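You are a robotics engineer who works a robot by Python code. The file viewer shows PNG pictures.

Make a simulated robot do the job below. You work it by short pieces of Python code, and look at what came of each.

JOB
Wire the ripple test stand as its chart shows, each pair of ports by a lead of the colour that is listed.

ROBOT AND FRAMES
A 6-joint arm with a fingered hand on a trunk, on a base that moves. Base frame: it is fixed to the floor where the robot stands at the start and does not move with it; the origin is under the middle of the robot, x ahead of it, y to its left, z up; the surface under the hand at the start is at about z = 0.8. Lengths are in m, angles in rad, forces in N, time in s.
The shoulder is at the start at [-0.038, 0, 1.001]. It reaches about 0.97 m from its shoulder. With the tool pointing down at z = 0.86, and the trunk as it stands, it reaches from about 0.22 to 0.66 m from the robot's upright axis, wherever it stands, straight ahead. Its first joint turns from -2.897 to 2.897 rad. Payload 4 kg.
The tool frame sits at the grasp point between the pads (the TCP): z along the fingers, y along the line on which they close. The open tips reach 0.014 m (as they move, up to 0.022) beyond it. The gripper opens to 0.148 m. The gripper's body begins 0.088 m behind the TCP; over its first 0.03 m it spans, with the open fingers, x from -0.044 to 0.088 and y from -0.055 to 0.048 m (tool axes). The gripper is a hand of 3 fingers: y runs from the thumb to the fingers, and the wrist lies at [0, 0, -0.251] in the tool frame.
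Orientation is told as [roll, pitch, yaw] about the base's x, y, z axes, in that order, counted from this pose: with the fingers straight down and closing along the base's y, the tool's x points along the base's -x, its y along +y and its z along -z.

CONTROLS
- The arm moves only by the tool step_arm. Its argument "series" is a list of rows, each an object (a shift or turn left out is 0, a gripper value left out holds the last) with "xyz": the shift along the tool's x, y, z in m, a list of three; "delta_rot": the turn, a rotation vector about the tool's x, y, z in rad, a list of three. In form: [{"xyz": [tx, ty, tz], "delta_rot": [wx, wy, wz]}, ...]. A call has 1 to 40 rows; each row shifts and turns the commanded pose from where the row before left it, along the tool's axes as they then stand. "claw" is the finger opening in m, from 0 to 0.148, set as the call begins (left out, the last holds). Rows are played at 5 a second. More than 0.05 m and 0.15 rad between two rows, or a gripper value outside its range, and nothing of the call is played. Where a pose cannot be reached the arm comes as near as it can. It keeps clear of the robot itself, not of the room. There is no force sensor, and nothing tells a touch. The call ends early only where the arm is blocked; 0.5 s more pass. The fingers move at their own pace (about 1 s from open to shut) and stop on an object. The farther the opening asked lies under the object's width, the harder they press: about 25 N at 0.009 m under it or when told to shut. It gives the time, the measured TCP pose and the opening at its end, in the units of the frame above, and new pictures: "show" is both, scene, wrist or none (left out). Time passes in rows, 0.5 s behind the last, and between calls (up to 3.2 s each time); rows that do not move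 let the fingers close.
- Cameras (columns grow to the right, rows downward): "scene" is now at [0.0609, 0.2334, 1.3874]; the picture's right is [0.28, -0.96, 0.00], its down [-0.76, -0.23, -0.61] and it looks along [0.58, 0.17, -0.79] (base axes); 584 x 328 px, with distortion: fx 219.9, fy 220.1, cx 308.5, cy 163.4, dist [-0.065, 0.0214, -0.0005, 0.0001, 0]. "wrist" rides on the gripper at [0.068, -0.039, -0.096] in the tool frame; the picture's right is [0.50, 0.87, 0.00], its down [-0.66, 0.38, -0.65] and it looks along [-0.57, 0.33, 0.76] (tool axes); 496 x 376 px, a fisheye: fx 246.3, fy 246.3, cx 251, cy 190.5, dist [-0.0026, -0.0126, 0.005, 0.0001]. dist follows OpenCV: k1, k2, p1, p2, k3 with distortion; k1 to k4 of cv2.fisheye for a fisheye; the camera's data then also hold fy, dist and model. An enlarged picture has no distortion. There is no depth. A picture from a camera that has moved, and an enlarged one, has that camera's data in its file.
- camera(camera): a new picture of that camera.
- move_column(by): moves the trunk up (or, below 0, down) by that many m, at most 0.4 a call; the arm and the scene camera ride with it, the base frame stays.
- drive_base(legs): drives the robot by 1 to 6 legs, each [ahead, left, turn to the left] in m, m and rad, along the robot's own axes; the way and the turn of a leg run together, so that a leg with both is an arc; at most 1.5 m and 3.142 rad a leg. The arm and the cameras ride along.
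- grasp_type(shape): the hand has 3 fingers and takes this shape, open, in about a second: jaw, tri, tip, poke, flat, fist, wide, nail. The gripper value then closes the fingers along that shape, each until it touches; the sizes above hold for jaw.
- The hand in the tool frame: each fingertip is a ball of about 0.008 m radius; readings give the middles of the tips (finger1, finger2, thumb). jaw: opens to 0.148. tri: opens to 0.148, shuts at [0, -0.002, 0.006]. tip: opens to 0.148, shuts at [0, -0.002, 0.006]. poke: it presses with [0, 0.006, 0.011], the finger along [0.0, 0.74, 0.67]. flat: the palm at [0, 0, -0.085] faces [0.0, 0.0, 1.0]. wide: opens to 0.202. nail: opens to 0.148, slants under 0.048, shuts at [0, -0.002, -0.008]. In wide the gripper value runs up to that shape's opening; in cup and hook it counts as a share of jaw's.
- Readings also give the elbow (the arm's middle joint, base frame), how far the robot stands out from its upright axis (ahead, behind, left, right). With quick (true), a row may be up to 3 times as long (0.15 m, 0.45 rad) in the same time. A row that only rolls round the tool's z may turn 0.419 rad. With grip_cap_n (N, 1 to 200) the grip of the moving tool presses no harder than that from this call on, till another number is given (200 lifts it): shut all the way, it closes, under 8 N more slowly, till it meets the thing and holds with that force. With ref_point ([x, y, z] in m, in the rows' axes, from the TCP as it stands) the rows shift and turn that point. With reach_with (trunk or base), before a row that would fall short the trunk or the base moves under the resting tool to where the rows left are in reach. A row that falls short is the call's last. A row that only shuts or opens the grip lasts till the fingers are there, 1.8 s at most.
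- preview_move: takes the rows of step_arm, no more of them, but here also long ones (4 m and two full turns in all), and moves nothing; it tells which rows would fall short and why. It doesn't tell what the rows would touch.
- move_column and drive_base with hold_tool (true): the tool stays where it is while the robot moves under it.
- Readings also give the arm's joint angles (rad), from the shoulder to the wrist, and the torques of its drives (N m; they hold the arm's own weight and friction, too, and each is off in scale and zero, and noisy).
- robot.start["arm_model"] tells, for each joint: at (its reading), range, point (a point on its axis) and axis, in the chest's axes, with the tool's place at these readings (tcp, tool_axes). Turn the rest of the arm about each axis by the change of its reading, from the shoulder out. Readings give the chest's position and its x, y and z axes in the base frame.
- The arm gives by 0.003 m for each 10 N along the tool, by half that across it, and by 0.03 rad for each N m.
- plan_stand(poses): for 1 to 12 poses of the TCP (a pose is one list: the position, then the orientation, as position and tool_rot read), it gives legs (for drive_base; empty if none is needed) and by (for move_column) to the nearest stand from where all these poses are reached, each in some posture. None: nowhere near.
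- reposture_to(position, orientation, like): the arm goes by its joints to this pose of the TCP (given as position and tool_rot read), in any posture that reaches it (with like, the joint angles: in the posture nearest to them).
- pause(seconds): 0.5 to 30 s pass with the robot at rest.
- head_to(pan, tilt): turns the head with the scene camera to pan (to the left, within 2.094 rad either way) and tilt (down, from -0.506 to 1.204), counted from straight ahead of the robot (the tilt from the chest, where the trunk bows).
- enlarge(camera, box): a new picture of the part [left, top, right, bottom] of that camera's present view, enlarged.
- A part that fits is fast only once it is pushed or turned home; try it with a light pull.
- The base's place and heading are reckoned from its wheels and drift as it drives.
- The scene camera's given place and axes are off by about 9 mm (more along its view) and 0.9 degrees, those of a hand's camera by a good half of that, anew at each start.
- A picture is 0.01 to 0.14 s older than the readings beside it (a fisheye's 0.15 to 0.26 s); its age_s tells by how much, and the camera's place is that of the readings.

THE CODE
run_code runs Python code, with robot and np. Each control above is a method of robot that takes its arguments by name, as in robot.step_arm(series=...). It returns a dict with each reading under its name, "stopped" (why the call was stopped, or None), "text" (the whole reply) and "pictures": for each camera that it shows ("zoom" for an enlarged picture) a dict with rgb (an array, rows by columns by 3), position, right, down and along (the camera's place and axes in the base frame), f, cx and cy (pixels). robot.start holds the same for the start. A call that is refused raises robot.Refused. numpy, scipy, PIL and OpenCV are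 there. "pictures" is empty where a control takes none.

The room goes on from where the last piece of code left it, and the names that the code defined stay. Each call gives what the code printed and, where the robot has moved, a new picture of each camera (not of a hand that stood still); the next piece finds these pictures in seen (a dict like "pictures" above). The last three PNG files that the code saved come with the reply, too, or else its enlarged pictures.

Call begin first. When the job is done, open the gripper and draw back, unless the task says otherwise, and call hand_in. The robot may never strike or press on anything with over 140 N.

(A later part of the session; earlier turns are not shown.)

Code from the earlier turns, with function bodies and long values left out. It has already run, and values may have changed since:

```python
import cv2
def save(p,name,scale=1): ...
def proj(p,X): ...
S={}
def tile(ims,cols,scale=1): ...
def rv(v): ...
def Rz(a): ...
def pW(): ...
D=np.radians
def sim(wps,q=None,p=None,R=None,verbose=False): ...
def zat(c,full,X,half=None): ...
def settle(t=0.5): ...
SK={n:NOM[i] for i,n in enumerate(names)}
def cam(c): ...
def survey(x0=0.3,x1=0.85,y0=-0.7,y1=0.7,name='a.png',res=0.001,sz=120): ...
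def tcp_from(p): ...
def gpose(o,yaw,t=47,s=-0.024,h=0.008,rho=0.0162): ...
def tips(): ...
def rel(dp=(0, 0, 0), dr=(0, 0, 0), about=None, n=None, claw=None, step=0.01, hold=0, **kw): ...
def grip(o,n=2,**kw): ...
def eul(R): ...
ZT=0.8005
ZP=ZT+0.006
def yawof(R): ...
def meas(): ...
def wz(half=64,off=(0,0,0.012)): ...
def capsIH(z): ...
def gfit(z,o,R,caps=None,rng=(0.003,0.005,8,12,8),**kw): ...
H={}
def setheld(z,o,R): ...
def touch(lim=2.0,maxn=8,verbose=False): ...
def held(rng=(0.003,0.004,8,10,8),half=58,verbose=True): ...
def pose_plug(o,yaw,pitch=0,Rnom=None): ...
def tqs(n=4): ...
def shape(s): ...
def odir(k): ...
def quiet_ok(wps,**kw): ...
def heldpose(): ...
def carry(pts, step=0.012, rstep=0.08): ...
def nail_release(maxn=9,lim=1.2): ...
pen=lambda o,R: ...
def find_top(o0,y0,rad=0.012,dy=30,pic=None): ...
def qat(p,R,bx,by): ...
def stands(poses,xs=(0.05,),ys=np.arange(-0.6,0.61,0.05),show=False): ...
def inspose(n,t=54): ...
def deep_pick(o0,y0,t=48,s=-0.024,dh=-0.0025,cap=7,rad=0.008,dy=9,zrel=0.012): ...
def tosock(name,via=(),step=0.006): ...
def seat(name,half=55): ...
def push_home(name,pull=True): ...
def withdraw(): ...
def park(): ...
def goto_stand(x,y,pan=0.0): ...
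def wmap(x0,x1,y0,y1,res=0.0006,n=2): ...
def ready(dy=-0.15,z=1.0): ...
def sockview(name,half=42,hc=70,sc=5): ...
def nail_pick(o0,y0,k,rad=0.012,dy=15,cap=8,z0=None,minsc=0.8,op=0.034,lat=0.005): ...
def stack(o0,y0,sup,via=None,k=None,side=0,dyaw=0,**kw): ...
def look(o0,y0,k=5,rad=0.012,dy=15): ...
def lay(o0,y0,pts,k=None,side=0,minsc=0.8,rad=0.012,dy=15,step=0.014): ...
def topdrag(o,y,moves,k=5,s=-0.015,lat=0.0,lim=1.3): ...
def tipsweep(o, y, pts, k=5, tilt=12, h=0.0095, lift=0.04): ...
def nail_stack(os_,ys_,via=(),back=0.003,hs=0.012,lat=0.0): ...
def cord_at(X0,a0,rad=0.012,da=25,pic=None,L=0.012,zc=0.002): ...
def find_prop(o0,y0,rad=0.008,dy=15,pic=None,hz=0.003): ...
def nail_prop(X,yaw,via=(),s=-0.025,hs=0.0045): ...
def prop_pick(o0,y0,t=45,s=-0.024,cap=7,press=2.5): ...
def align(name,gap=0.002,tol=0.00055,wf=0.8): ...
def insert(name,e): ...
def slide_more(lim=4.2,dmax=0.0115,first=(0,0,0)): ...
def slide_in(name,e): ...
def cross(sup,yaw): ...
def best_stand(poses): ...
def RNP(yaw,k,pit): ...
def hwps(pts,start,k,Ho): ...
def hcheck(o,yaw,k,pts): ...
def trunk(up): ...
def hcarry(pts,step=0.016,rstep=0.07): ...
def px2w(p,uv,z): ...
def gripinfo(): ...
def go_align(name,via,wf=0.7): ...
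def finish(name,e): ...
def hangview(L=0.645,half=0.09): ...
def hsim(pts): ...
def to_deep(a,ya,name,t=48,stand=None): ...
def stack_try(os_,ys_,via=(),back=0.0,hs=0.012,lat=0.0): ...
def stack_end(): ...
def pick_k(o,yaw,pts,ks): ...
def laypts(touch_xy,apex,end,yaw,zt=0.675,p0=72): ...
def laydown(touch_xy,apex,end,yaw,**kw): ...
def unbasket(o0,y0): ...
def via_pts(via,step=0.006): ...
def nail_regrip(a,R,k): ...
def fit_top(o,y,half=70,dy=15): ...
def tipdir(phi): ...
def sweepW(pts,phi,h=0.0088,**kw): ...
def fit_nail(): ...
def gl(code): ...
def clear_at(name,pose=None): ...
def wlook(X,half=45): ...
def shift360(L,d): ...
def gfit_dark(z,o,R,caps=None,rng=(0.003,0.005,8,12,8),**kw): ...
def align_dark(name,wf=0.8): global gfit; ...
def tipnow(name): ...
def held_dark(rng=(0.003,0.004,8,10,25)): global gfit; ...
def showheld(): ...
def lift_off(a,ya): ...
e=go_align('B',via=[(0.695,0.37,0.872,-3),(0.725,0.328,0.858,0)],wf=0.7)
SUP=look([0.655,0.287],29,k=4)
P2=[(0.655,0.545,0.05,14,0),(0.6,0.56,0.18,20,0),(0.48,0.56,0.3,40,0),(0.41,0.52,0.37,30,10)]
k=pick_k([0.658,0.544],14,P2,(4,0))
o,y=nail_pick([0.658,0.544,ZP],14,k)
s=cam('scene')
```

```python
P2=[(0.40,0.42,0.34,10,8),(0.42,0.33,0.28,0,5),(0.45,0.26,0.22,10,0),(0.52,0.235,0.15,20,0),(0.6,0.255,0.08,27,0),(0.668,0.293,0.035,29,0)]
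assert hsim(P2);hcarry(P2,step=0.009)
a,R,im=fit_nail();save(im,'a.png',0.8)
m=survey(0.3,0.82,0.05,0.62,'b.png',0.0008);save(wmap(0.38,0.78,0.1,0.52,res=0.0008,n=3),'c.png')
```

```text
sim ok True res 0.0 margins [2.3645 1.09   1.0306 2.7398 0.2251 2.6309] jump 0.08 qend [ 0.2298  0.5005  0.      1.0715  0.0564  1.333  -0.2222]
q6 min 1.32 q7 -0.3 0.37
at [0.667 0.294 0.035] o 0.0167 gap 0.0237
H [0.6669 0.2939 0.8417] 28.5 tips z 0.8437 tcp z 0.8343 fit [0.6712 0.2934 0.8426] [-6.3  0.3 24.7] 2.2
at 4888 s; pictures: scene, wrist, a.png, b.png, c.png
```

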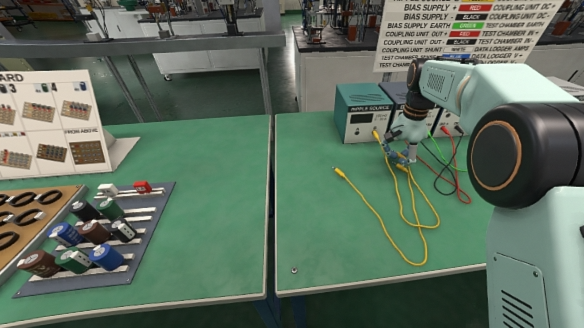

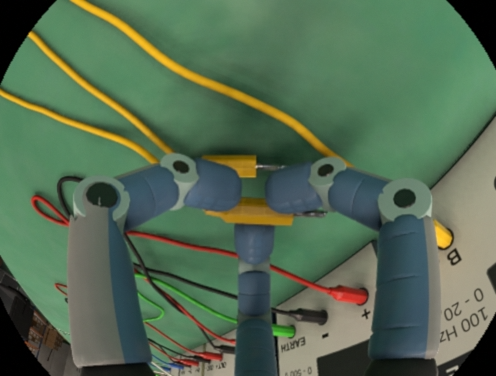

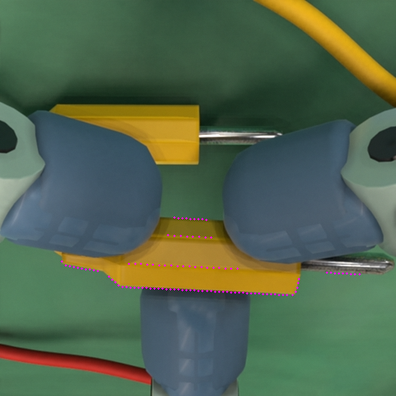

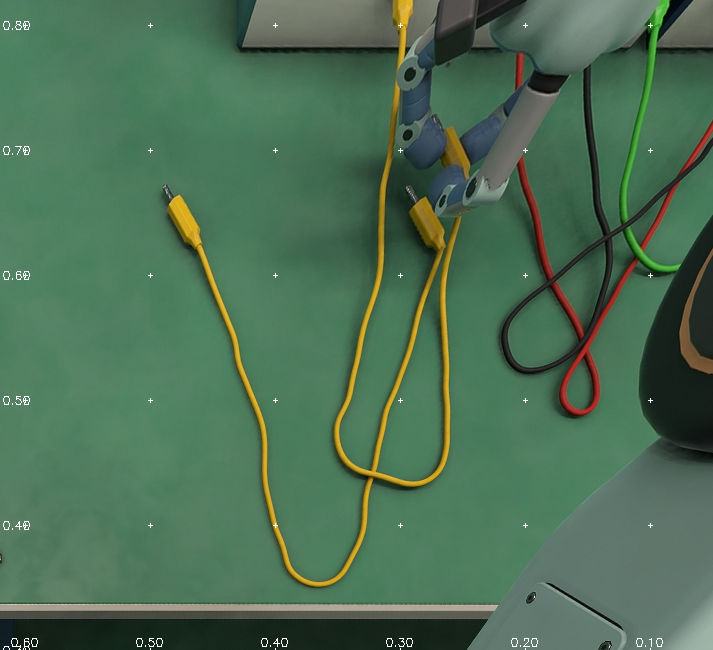

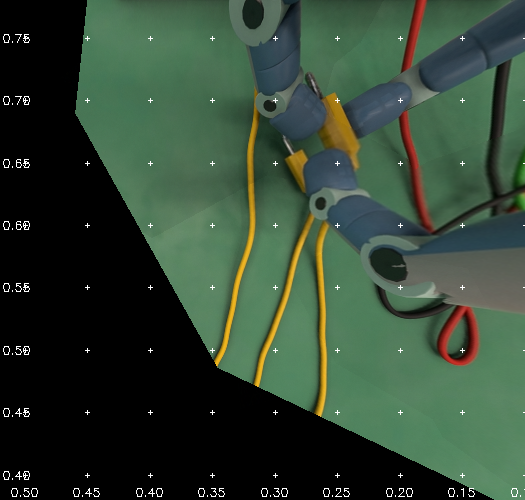

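```python
pc,Rc=meas();H['o']=H['o']+Rc.T@np.array([0.004,-0.0005,0.0005])
stack_try(SUP[0],SUP[1]+3)
a,R,im=fit_top(SUP[0],SUP[1]);save(im,'b.png',0.7)
```

```text
carried [0.6552 0.2853 0.8275] o 0.0167 gap 0.0237
stack at [0.657  0.2873 0.8177] 31.4 target [0.6562 0.2867 0.8065]
top [0.6615 0.2905 0.8162] [-3.4  5.6 26.4] 1.87 centre vs support s,lat,h [ 6.5  1.4 11.1]
at 4900 s; pictures: scene, wrist, a.png, b.png
```

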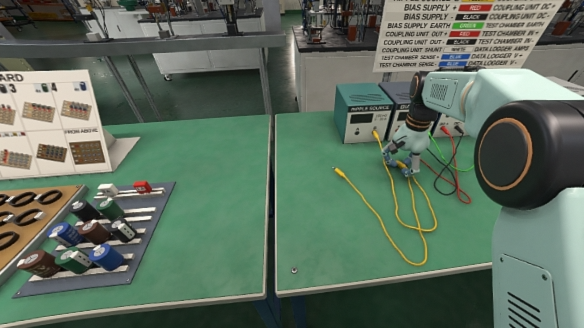

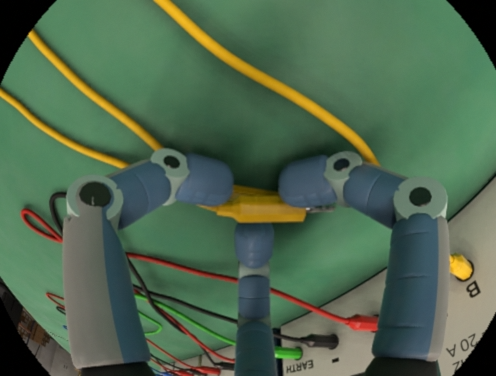

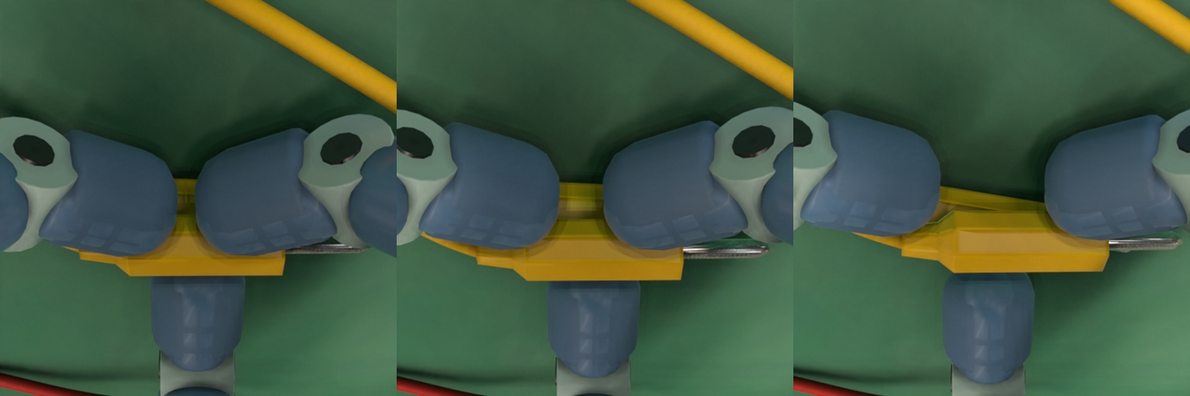

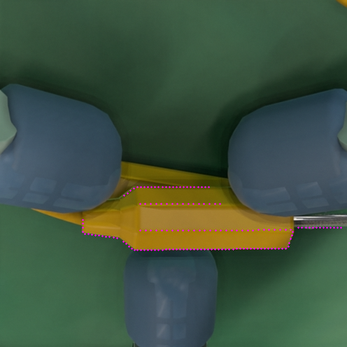

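```python
ims=[]
for g_ in (0.029,):
    grip(g_,3);settle(1);a,R,im=fit_top(a,yawof(R));ims.append(im)
s=cam('scene');ims.append(zat('scene',s,a-0.015*R[:,0],18)['rgb'])
save(tile(ims,2),'a.png')
```

```text
top [0.661  0.2922 0.8146] [-5.1  7.6 26.7] 1.91 centre vs support s,lat,h [ 7.   3.2 10. ]
at 4902 s; pictures: scene, wrist, a.png
```

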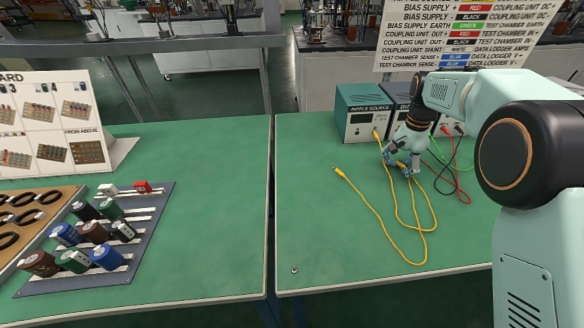

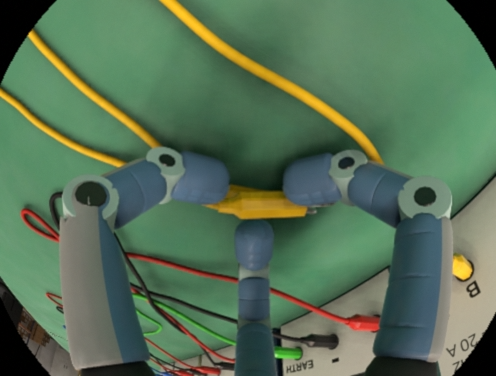

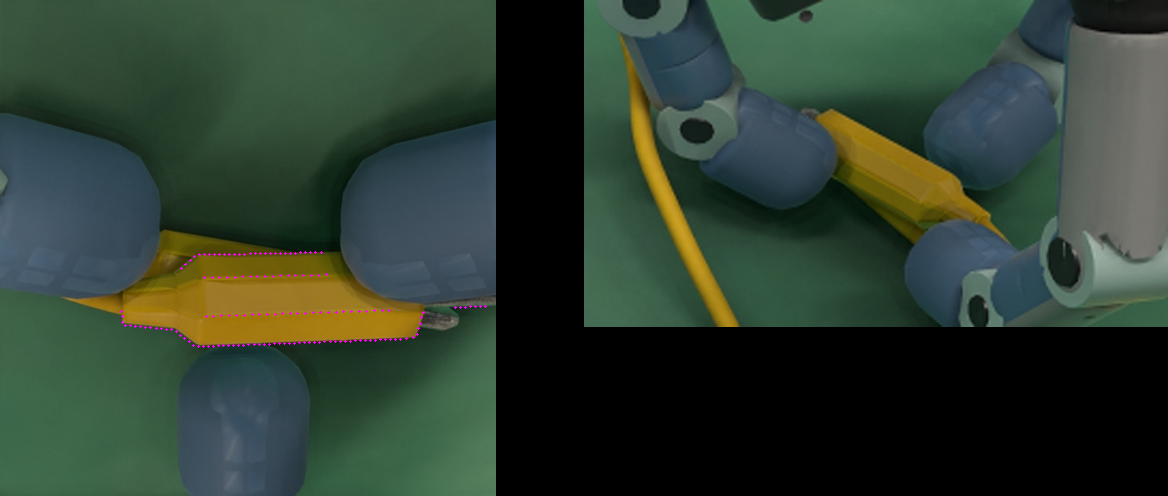

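```python
pc,Rc=meas();print(pc,pc+tips()@Rc.T)
rel(0.003*Rz(D(27))[:,0],step=0.001);settle()
grip(0.0,5,grip_cap_n=5);settle(1.5);grip(0.0,3,grip_cap_n=8);settle()
lat=np.sort(tips()@odir(0)[0]);print('gap %.4f'%(lat[2]-lat[:2].mean()),S['o'])
A=wz(80,(0,0,0))
rel([0,0,0.012],step=0.003);settle()
a,R,im=fit_nail();s=cam('scene');save(tile([A,im,zat('scene',s,a-0.015*R[:,0],22)['rgb']],3),'a.png',0.8)
```

```text
[0.6398 0.2841 0.81  ] [[0.65   0.3038 0.8179]
 [0.6518 0.2644 0.8181]
 [0.6183 0.2832 0.8176]]
gap 0.0195 0.0022
H [0.6598 0.2885 0.828 ] 31.3 tips z 0.8285 tcp z 0.8202 fit [0.6551 0.2934 0.832 ] [ -2.3 -10.2  41.6] 1.18
at 4910 s; pictures: scene, wrist, a.png
```

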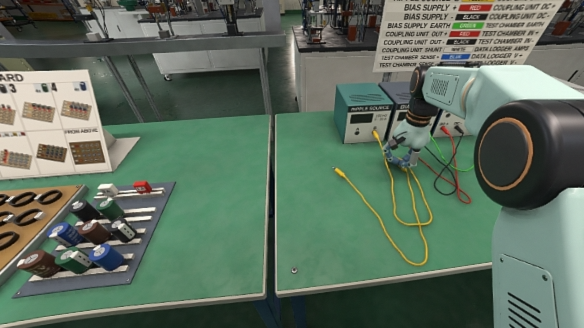

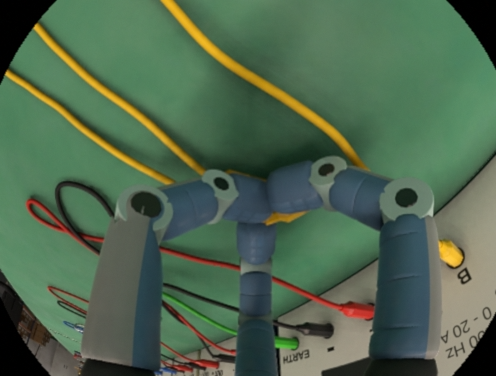

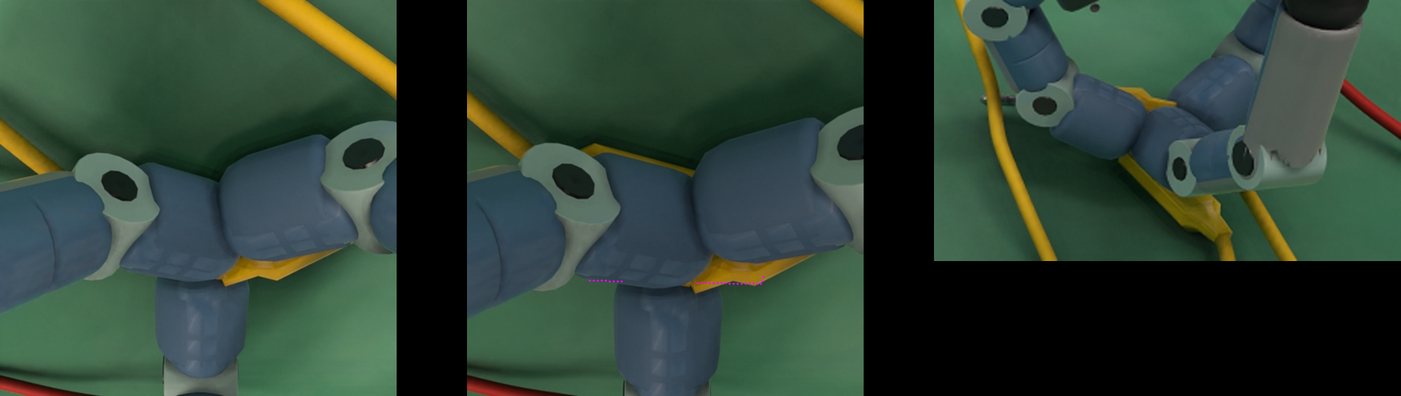

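```python
rel([-0.015,-0.012,0.004],step=0.003);settle();rel([0,0,0.02],step=0.004);settle()
s=cam('scene');save(tile([wz(90,(0,0,0)),zat('scene',s,pW(),30)['rgb']],2),'a.png');print(S['o'],pW())
```

```text
0.0003 [0.6278 0.2741 0.8452]
at 4914 s; pictures: scene, wrist, a.png
```

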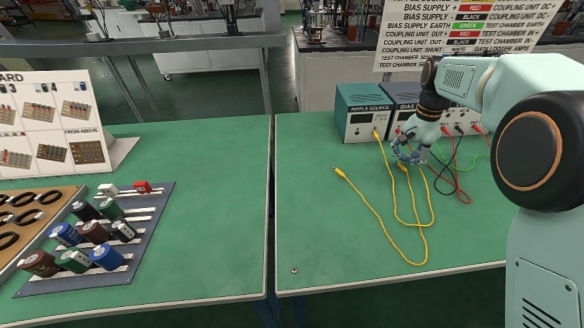

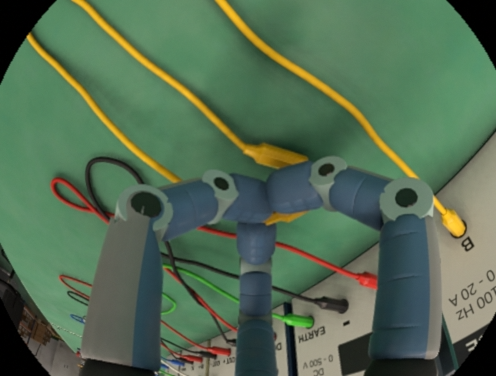

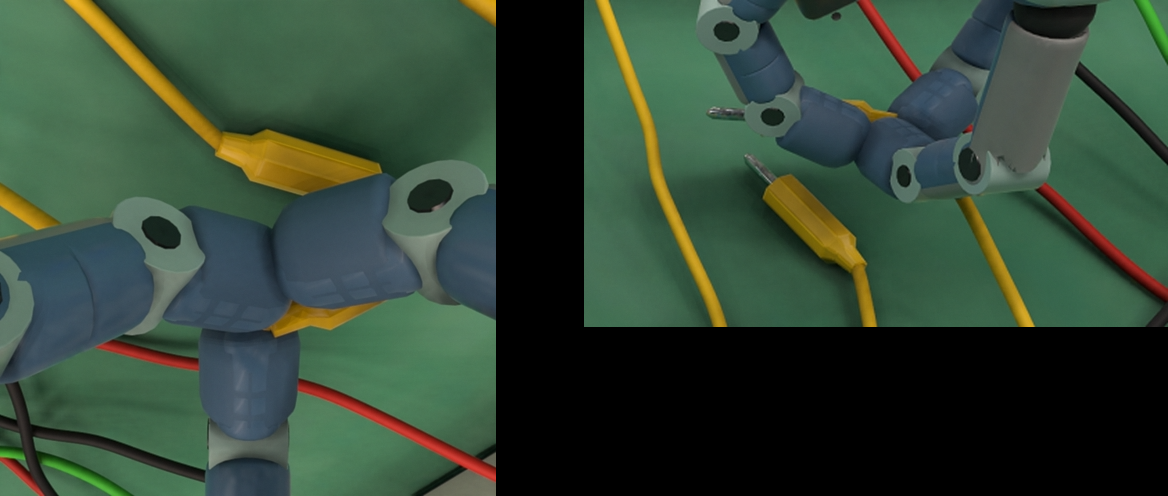

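```python
rel([0,0,0.015],step=0.005);rel([-0.025,0.115,0],(0,0,D(-25)),step=0.006);settle()
rel([0,0,ZT+0.008-pW()[2]],step=0.004);settle();print(touch(1.0,maxn=9),pW())
grip(0.012,3,grip_cap_n=200);grip(0.02,3);grip(0.03,3);rel([0,0,0.045],step=0.008);grip(0.075);settle();S.pop('yawu',None)
m=wmap(0.45,0.75,0.2,0.52,res=0.0006,n=3);save(m,'a.png')
```

```text
None [0.6025 0.3893 0.7999]
at 4935 s; pictures: scene, wrist, a.png
```

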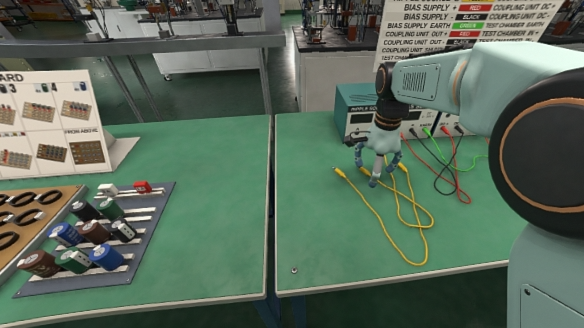

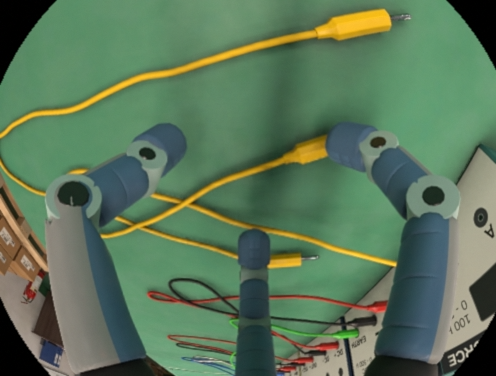

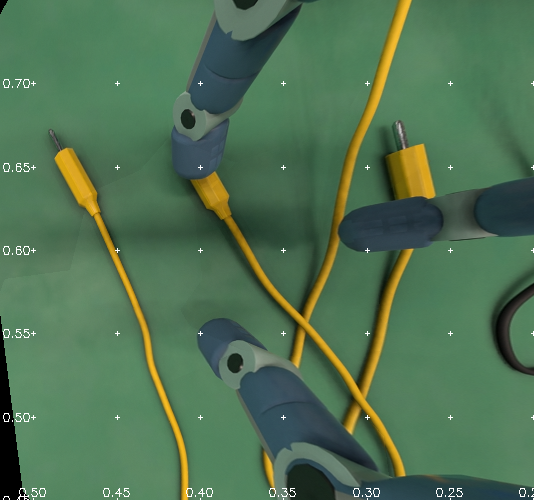

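```python
SUP=look([0.657,0.482],25,k=4)
o,y=nail_pick([0.655,0.403,ZP],31,4);S['yawu']=y;S['pit']=0
us_=Rz(D(SUP[1]))[:,0];b1=SUP[0]-0.03*us_;b2=SUP[0]-0.008*us_
carry([(o[0],o[1],0.03,y),(b1[0],b1[1],0.04,SUP[1]),(b2[0],b2[1],0.024,SUP[1])],step=0.008)
a,R,im=fit_nail();save(tile([S['ovp'],im],2),'a.png',0.7)
m=survey(0.3,0.82,0.15,0.62,'b.png',0.0009)
```

```text
look [0.6571 0.4821 0.8065] 28.2 {'sc': np.float64(1.79), 'dz': np.float64(-0.1), 'pitch': np.float64(0.6)}
found [0.6549 0.4048 0.8065] 30.3 {'sc': np.float64(1.78), 'dz': np.float64(0.5), 'pitch': np.float64(0.2)}
touch z -0.0009 o 0.0149 gap 0.0228 [0.0112 0.0121 0.0174]
carried [0.6474 0.4782 0.8305] o 0.0145 gap 0.0233
H [0.6474 0.4782 0.8305] 28.0 tips z 0.8319 tcp z 0.8228 fit [0.6484 0.4797 0.8311] [-1.1  1.2 28.6] 1.34
at 4965 s; pictures: scene, wrist, a.png, b.png
```

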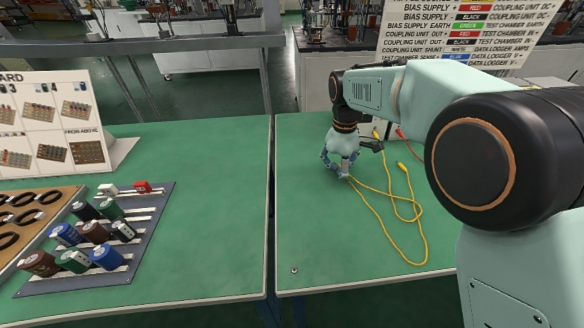

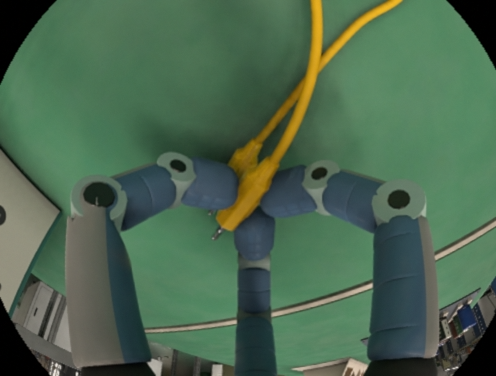

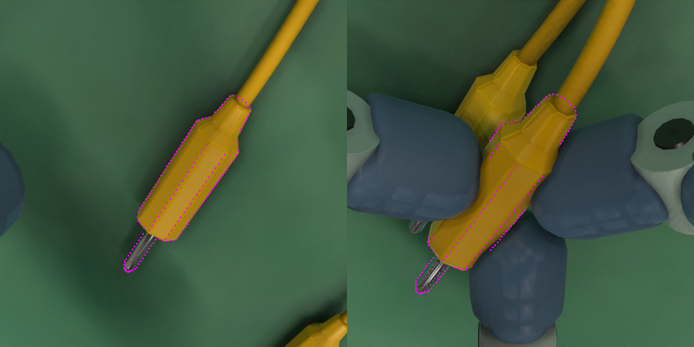

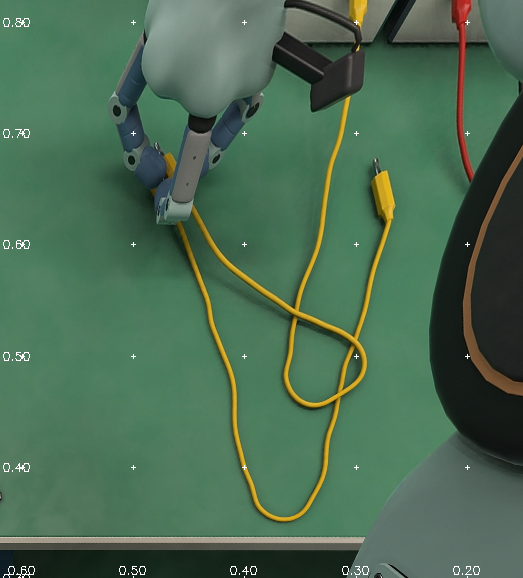

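```python
pc,Rc=meas();H['o']=H['o']+Rc.T@np.array([0.0008,0.001,0])
c=SUP[0]-0.019*us_;tg=c+0.019*Rz(D(42))[:,0]
stack_try(tg,42)
a,R,im=fit_top(tg,43);save(im,'b.png',0.7)
```

```text
carried [0.6546 0.4862 0.8263] o 0.0145 gap 0.0233
stack at [0.6552 0.4867 0.8176] 41.3 target [0.6544 0.4859 0.8065]
top [0.655  0.4879 0.8203] [ 0.2 -1.1 48.9] 1.55 centre vs support s,lat,h [ 1.8  0.8 13.5]
at 4976 s; pictures: scene, wrist, a.png, b.png
```

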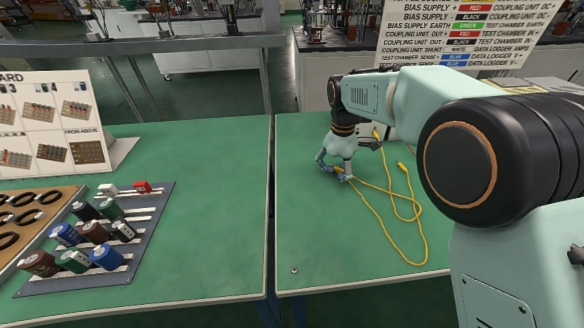

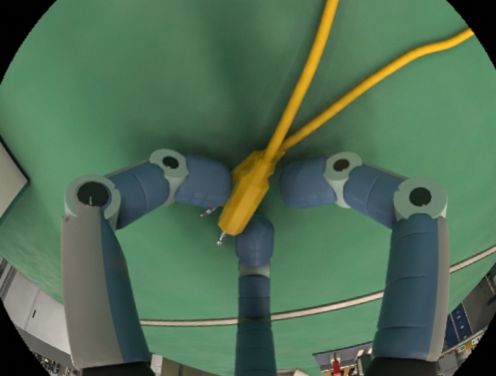

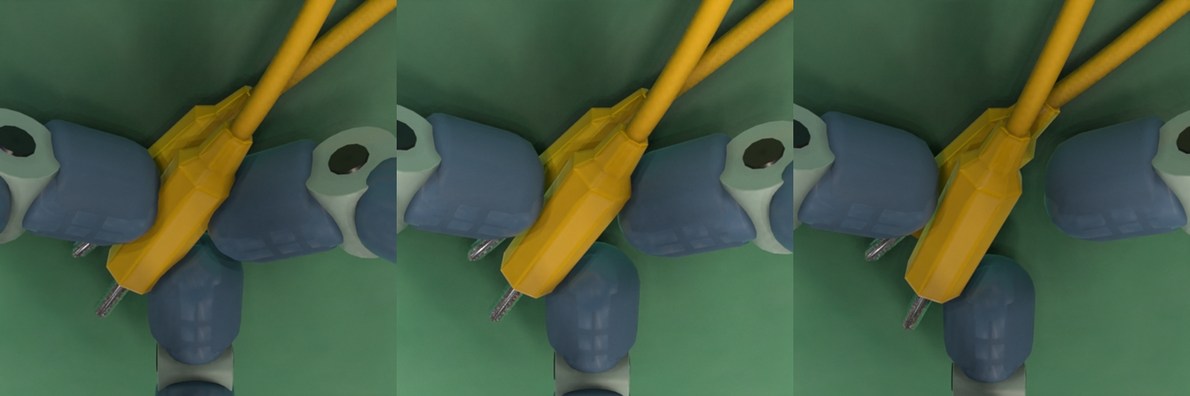

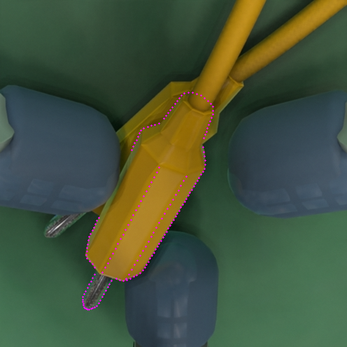

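```python
ims=[];rel([0,0,0.002],step=0.001)
for g_ in (0.029,0.033):
    grip(g_,3);settle(1);y_old=yawof(R);a,R,im=fit_top(a,y_old);ims.append(im)
    if abs(yawof(R)-y_old)>5 or a[2]<0.817: break
save(tile(ims,2),'a.png',0.8)
```

```text
top [0.6536 0.4892 0.8192] [ 0.3 -1.7 49.1] 1.51 centre vs support s,lat,h [ 1.3  2.5 12.3]
top [0.6536 0.4892 0.8192] [ 0.2 -1.7 49.1] 1.53 centre vs support s,lat,h [ 1.3  2.5 12.2]
at 4980 s; pictures: scene, wrist, a.png
```

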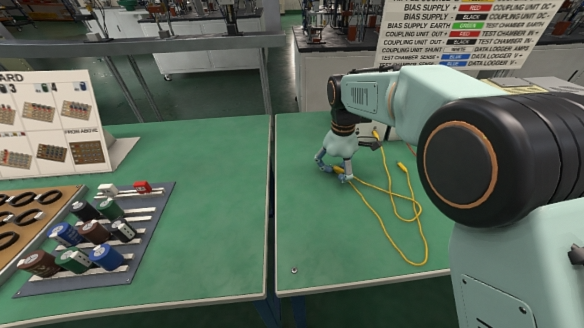

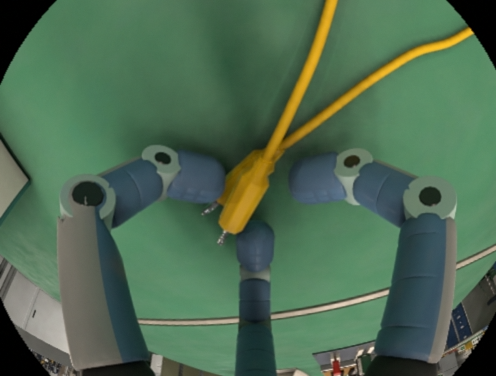

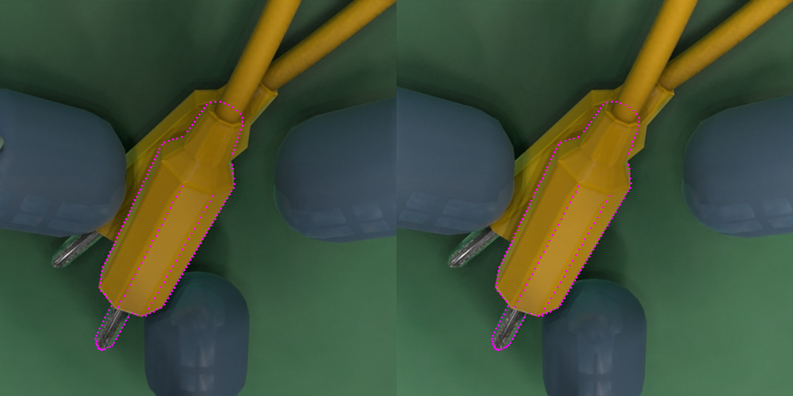

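```python
a,ya=lift_off(a,yawof(R))
c_=stands([gpose(a,ya,48,h=0.015),inspose('ACB',60)],xs=(0.06,),ys=np.array([0.35,0.42,0.5]));print(c_)
rel([-0.04,0,0.07],step=0.02);shape('jaw')
sc=deep_pick(a,ya,dh=-0.003);print(gripinfo())
```

```text
top [0.6557 0.4893 0.8182] [-0.1 -0.  49.4] sc 1.50
[(np.float64(1.7759728705157465), 0.06, np.float64(0.35)), (np.float64(1.5361528126716557), 0.06, np.float64(0.42)), (np.float64(0.5964941183331599), 0.06, np.float64(0.5))]
top [0.6554 0.4872 0.8186] [-0.9 -2.  49.5] sc 1.76
around z 0.8239 tiph [0.0318 0.0157 0.0133] rho [0.0141 0.0143 0.0167] tz [0.0032 0.0039 0.0054] o 0.0196 tq [-13.74, -5.29] 0.05 tilt 48.4
closed z 0.8240 tiph [0.0298 0.0158 0.0153] rho [0.0117 0.0122 0.0145] tz [0.0036 0.0046 0.0037] o 0.0187 tq [-14.23, -5.21] 0.04 tilt 48.4
held [0.6583 0.4874 0.8278] [16.4  4.3 53.4] sc 0.81 side s,y,h [-25.5  -5.9   2.2 -24.9  16.   -5.1] top [-14.7   7.6  12.7] o 0.0173
(np.float64(4.356128321263638e-05), np.float64(-0.025202807223025054))
at 5007 s; pictures: scene, wrist, b.png, a.png
```

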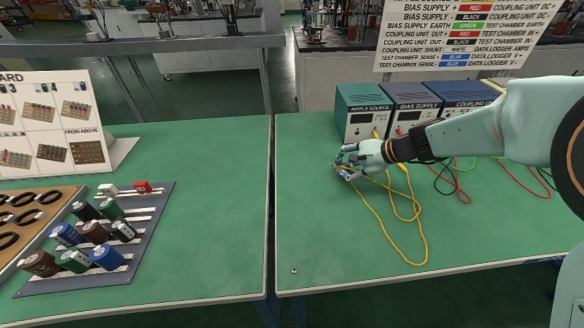

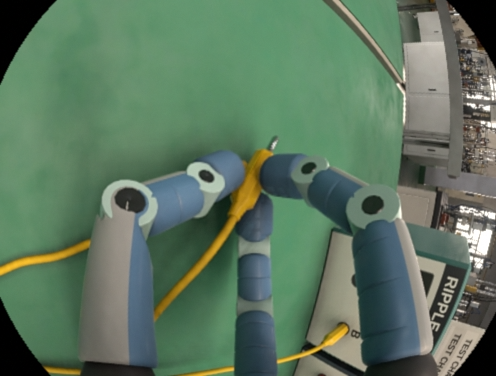

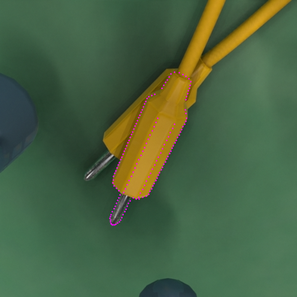

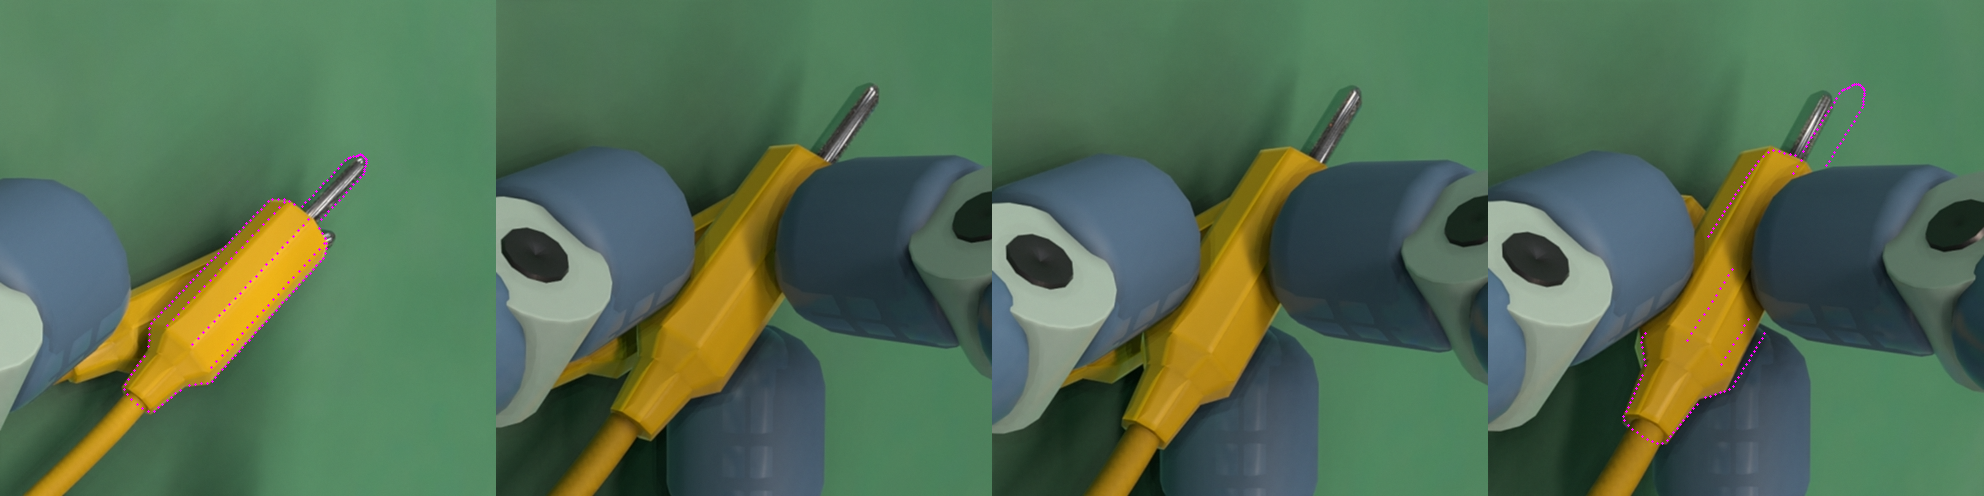

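```python
rel([0,0,0.02],step=0.004);settle(1)
def refit():
    z=wz(58);pc,Rc=tcp_from(z);caps=capsIH(z);oa=pc+Rc@H['o'];Ra=Rc@H['R'];res=[]
    for dy,dp in ((0,0),(6,6),(0,10),(-4,12),(10,0)):
        c=oa-0.024*Ra[:,0];R1=Rz(D(dy))@rv(D(dp)*np.cross([0,0,1],Ra[:,0]))@Ra;o1=c+0.024*R1[:,0]
        o,R,sc=gfit(z,o1,R1,caps,rng=(0.004,0.005,8,12,30));res.append((sc,o,R));print(dy,dp,o,np.round(eul(R),1),round(sc,2))
    sc,o,R=max(res,key=lambda x:x[0]);setheld(z,o,R);return held()
o,R,sc=refit();print(gripinfo())
s=cam('scene');zs=zat('scene',s,o-0.015*R[:,0],22);im=zs['rgb'].copy()
for t_ in np.linspace(-0.04,0.0182,12): cv2.circle(im,tuple(np.round(proj(zs,o+t_*R[:,0])[0]).astype(int).tolist()),2,(255,0,255),-1)
save(tile([S['ov'],im],2),'a.png');clear_at('ACB')
```

```text
0 0 [0.6536 0.4867 0.8477] [44.9 14.5 50.4] 1.7
6 6 [0.6536 0.4867 0.8476] [44.8 14.4 50.5] 1.7
0 10 [0.6559 0.4866 0.8449] [15.4 11.8 53. ] 1.42
-4 12 [0.6536 0.4867 0.8476] [44.8 14.4 50.5] 1.7
10 0 [0.6536 0.4867 0.8476] [45.1 14.4 50.5] 1.69
held [0.6536 0.4867 0.8476] [44.8 14.4 50.5] sc 1.66 side s,y,h [-23.5 -10.4   5.3 -23.    6.1 -11.6] top [-14.9   8.8   8.8] o 0.017
(np.float64(-0.003773683528720256), np.float64(-0.023225735547006486))
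[0.77  0.015 0.91 ] [0.744 0.016 0.959] table 0.098 panel 0.004 plug 0.046 DCM
[0.76  0.003 0.892] [ 0.712 -0.021  0.899] table 0.081 panel 0.013 plug 0.030 DCM
[0.761 0.028 0.892] [0.714 0.054 0.9  ] table 0.080 panel 0.013 plug 0.030 DCM
cam [0.6997 0.0839 0.9736] tilt 62.705879418744054
at 5009 s; pictures: scene, wrist, a.png
```

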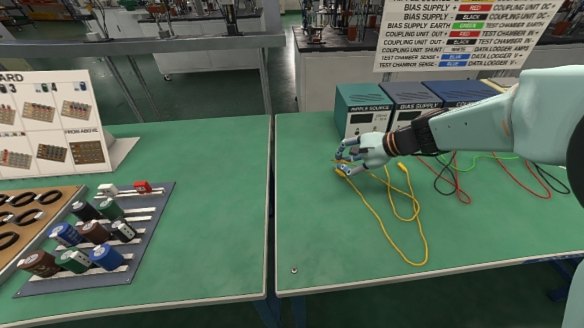

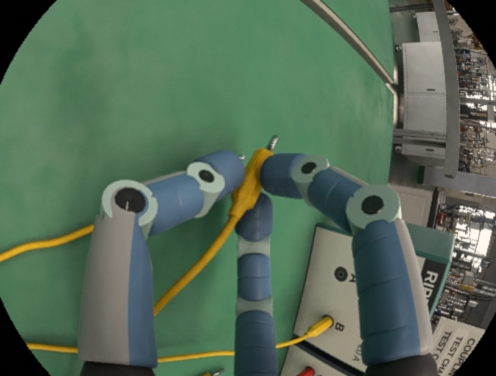

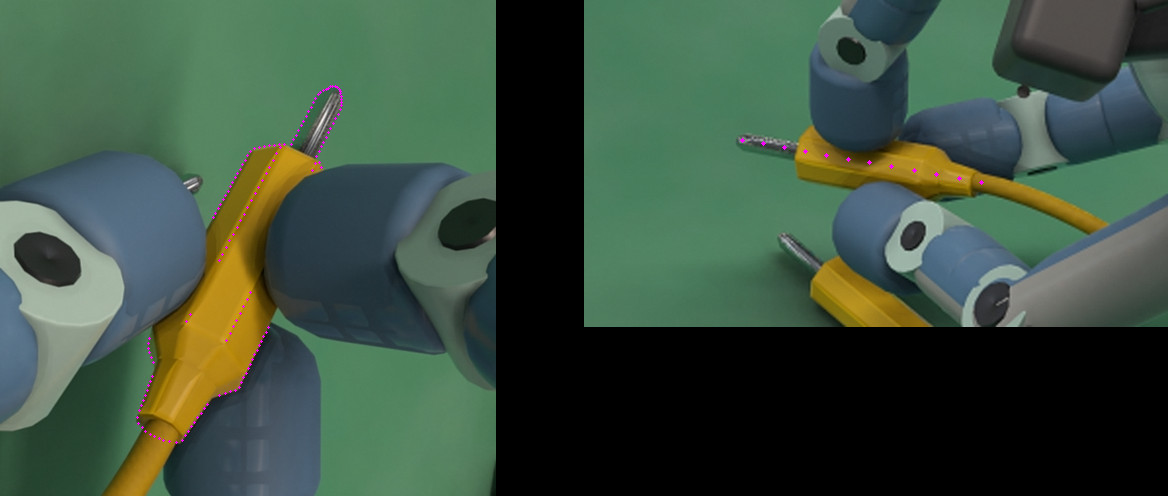

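```python
V=[(0.65,0.46,0.90,45),(0.655,0.34,0.93,30),(0.665,0.2,0.935,15),(0.69,0.08,0.925,3),(0.725,0.018,0.902,0)]
ok,Q=sim([pose_plug(np.array(v_[:3]),v_[3]) for v_ in V]+[pose_plug(SK['ACB'],0)],verbose=True);print(Q.min(0).round(2),Q.max(0).round(2))
assert ok
e=go_align('ACB',via=V,wf=0.7)
```

```text
sim ok True res 0.0 margins [2.067  1.4194 0.6267 1.2706 1.0417 1.9134] jump 0.1 qend [ 0.7276  0.6401  0.      1.1113  1.4221  0.7029 -0.5264]
[ 0.21  0.08  0.    1.11  1.18  0.7  -1.09] [ 0.8   0.64  0.    1.94  1.59  0.97 -0.53]
grip h -3.8 s -23.2
held [0.6494 0.4603 0.8991] [44.6  2.7 44.9] sc 1.76 side s,y,h [-23.2 -10.    4.9 -22.9   5.8 -11.7] top [-14.2   8.3   9.5] o 0.0166
held [0.6541 0.3396 0.9298] [44.3  0.4 29.4] sc 1.85 side s,y,h [-22.3 -10.6   5.3 -22.9   5.6 -11.7] top [-14.1   8.8   9.8] o 0.0162
held [0.665  0.2016 0.9346] [45.8 -1.3 16.4] sc 1.81 side s,y,h [-22.9 -10.    5.9 -23.    5.8 -11.6] top [-15.7   9.5   8.8] o 0.0162
held [0.6911 0.0794 0.9243] [46.4  1.6  1.9] sc 1.74 side s,y,h [-22.6 -10.3   5.9 -23.    5.3 -11.8] top [-15.2   8.8  10.2] o 0.0158
held [0.7264 0.0177 0.9031] [46.3 -0.4  0.3] sc 1.68 side s,y,h [-22.6 -10.3   5.9 -22.9   5.4 -11.6] top [-14.8   9.4   8.2] o 0.0162
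held [0.7402 0.0146 0.8977] [46.1 -0.   0.6] sc 1.63 side s,y,h [-22.7 -10.1   5.8 -22.9   5.6 -11.6] top [-14.8   9.5   8.2] o 0.0162
e[-10.8  -0.5   0.2] p[-6.8 -6.6] r147 df0.3 py[ 0. -1.] | e[-1.5  1.1  2.4] p[0.3 1.4] r147 df1.6 py[-3.  2.] | e[-2.3  1.6 -0.2] p[ 0.3 -1.6] r148 df0.8 py[0. 2.] 9
at 5043 s; pictures: scene, wrist, a.png
```

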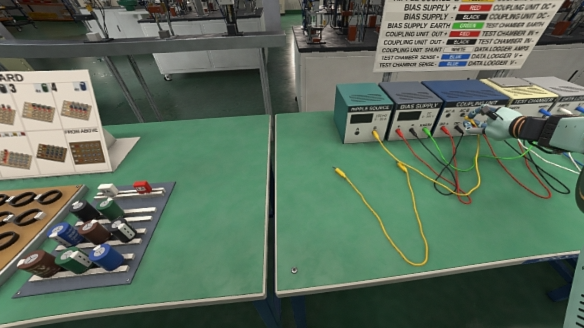

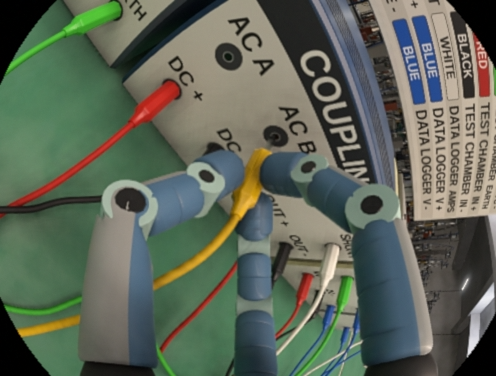

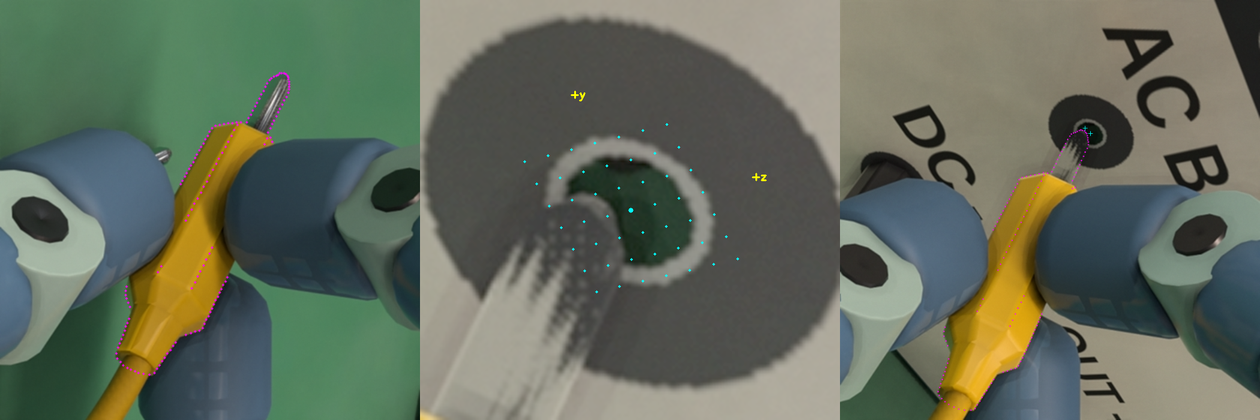

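```python
rel([0,0,0.001],step=0.001);settle();e2,R,tip=tipnow('ACB');save(sockview('ACB'),'a.png',0.7)
```

```text
e [-1.6  1.3 -0.5] p [ 0.3 -1.5] rpy [46.   0.2  1.6] True
at 5044 s; pictures: scene, wrist, a.png
```

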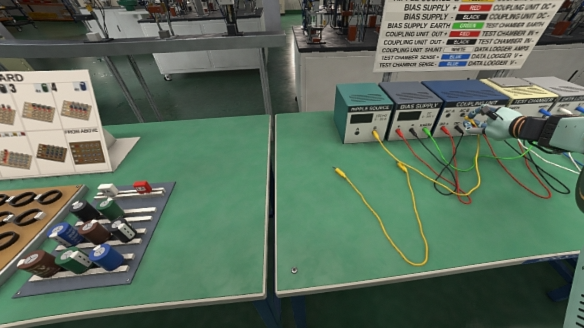

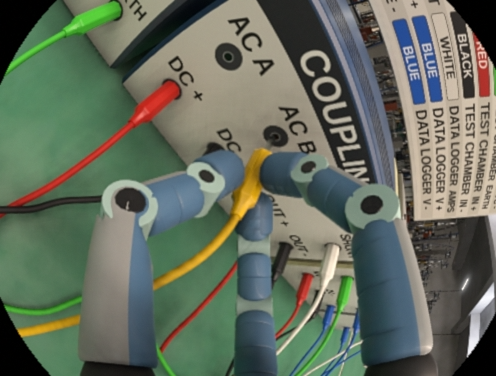

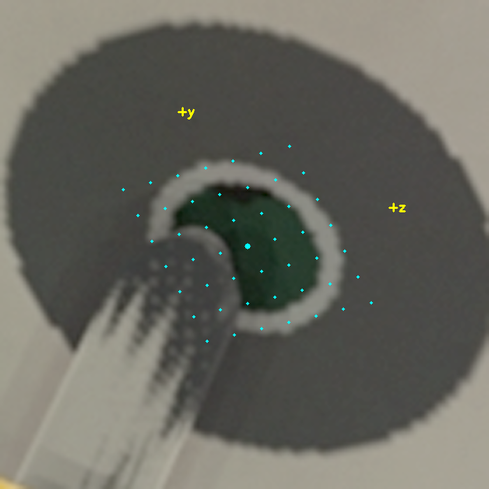

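```python
for i in range(5):
    p_=(e2-S['us']*e2[0])[1:]
    if abs(p_[1])<0.0006 and abs(p_[0])<0.0007: break
    rel([0,np.clip(-0.6*p_[0],-0.0007,0.0007) if abs(p_[0])>0.0005 else 0,np.clip(-0.6*p_[1],-0.0007,0.0007) if abs(p_[1])>0.0004 else 0],step=0.001);settle();e2,R,tip=tipnow('ACB')
save(sockview('ACB'),'a.png',0.7)
```

```text
e [-2.3  1.7  1. ] p [ 0.3 -0.6] rpy [46.   0.2  1.6] True
at 5045 s; pictures: scene, wrist, a.png
```

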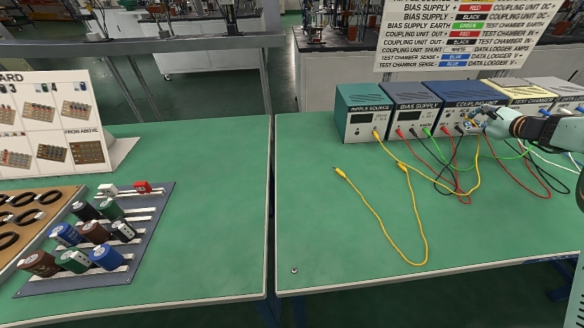

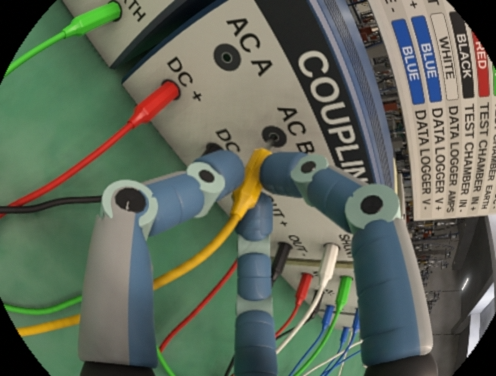

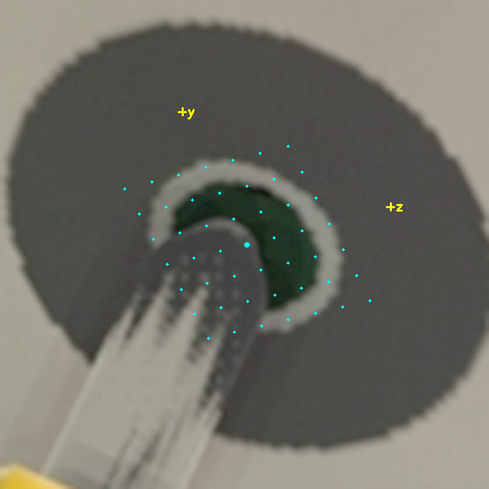

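```python
finish('ACB',e2)
```

```text
1.0 [-0.5  0.7  0.4] | 2.2 [ 0.2 -0.1  0.2] | 3.5 [-1.1  0.8  0.2] | 4.2 [-0.6  0.8  0.2] | 6.2 [0.1 0.4 0.6] | 7.5 [0.9 0.8 0.4] | 8.1 [2.9 0.2 0.3] | 10.1 [1.6 0.2 0.3] | 12.3 [2.3 0.2 0.4] | 0.0158
ACB gap mm 6.3 lat [-0.2 -0.4] rpy [ 2.4 -1.5  0.3] sc 1.73 disc True
regrip [-3.7  1.1  0.7] 0.0082 [0.0078 0.0091 0.013 ] [[-30.5, 1.5, 10.6], [-35.0, -8.5, 0.0], [-35.4, 10.6, -3.4]]
push [(2.7, 7.9), (2.8, 9.7), (5.2, 5.7), (8.0, 7.0), (8.2, 9.9), (8.5, 11.5), (8.7, 13.5)]
pull [(7.7, 5.9), (7.4, 3.3), (7.0, 2.0), (6.3, 0.4), (5.2, -1.5), (4.4, -2.3)]
ACB gap mm -0.0 lat [ 0.  -0.1] rpy [-1.  -1.   0.1] sc 1.83 disc True
['ACB', 'AMP', 'B', 'BE', 'BM', 'BP', 'DCM', 'DCP', 'IM', 'IP', 'OM', 'OP', 'SH', 'SM', 'SP', 'TE', 'VM', 'VP']
at 5097 s; pictures: scene, wrist, a.png
```

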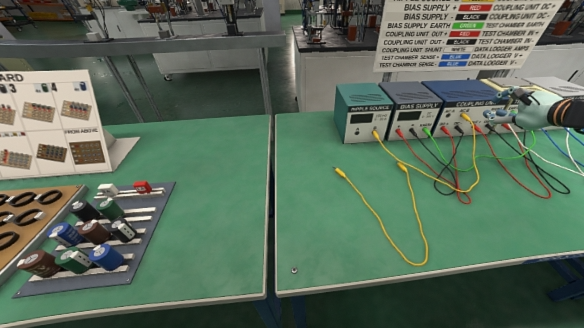

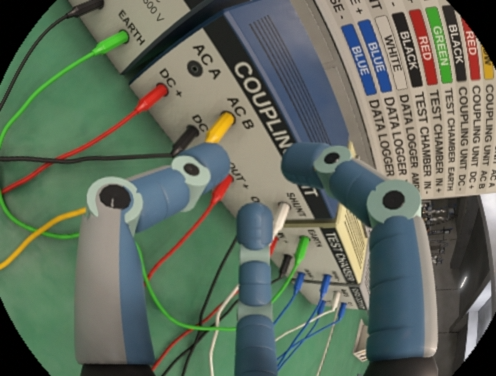

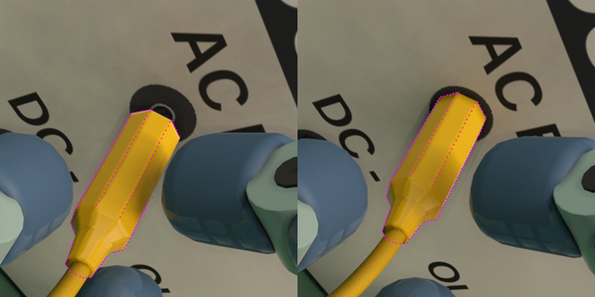

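```python
ready();park();shape('nail')
m=survey(0.3,0.82,-0.1,0.68,'a.png',0.0007)
s=cam('scene');save(zat('scene',s,np.array([0.645,0.275,0.81]),22)['rgb'],'b.png')
```

```text
at 5104 s; pictures: scene, wrist, a.png, b.png
```

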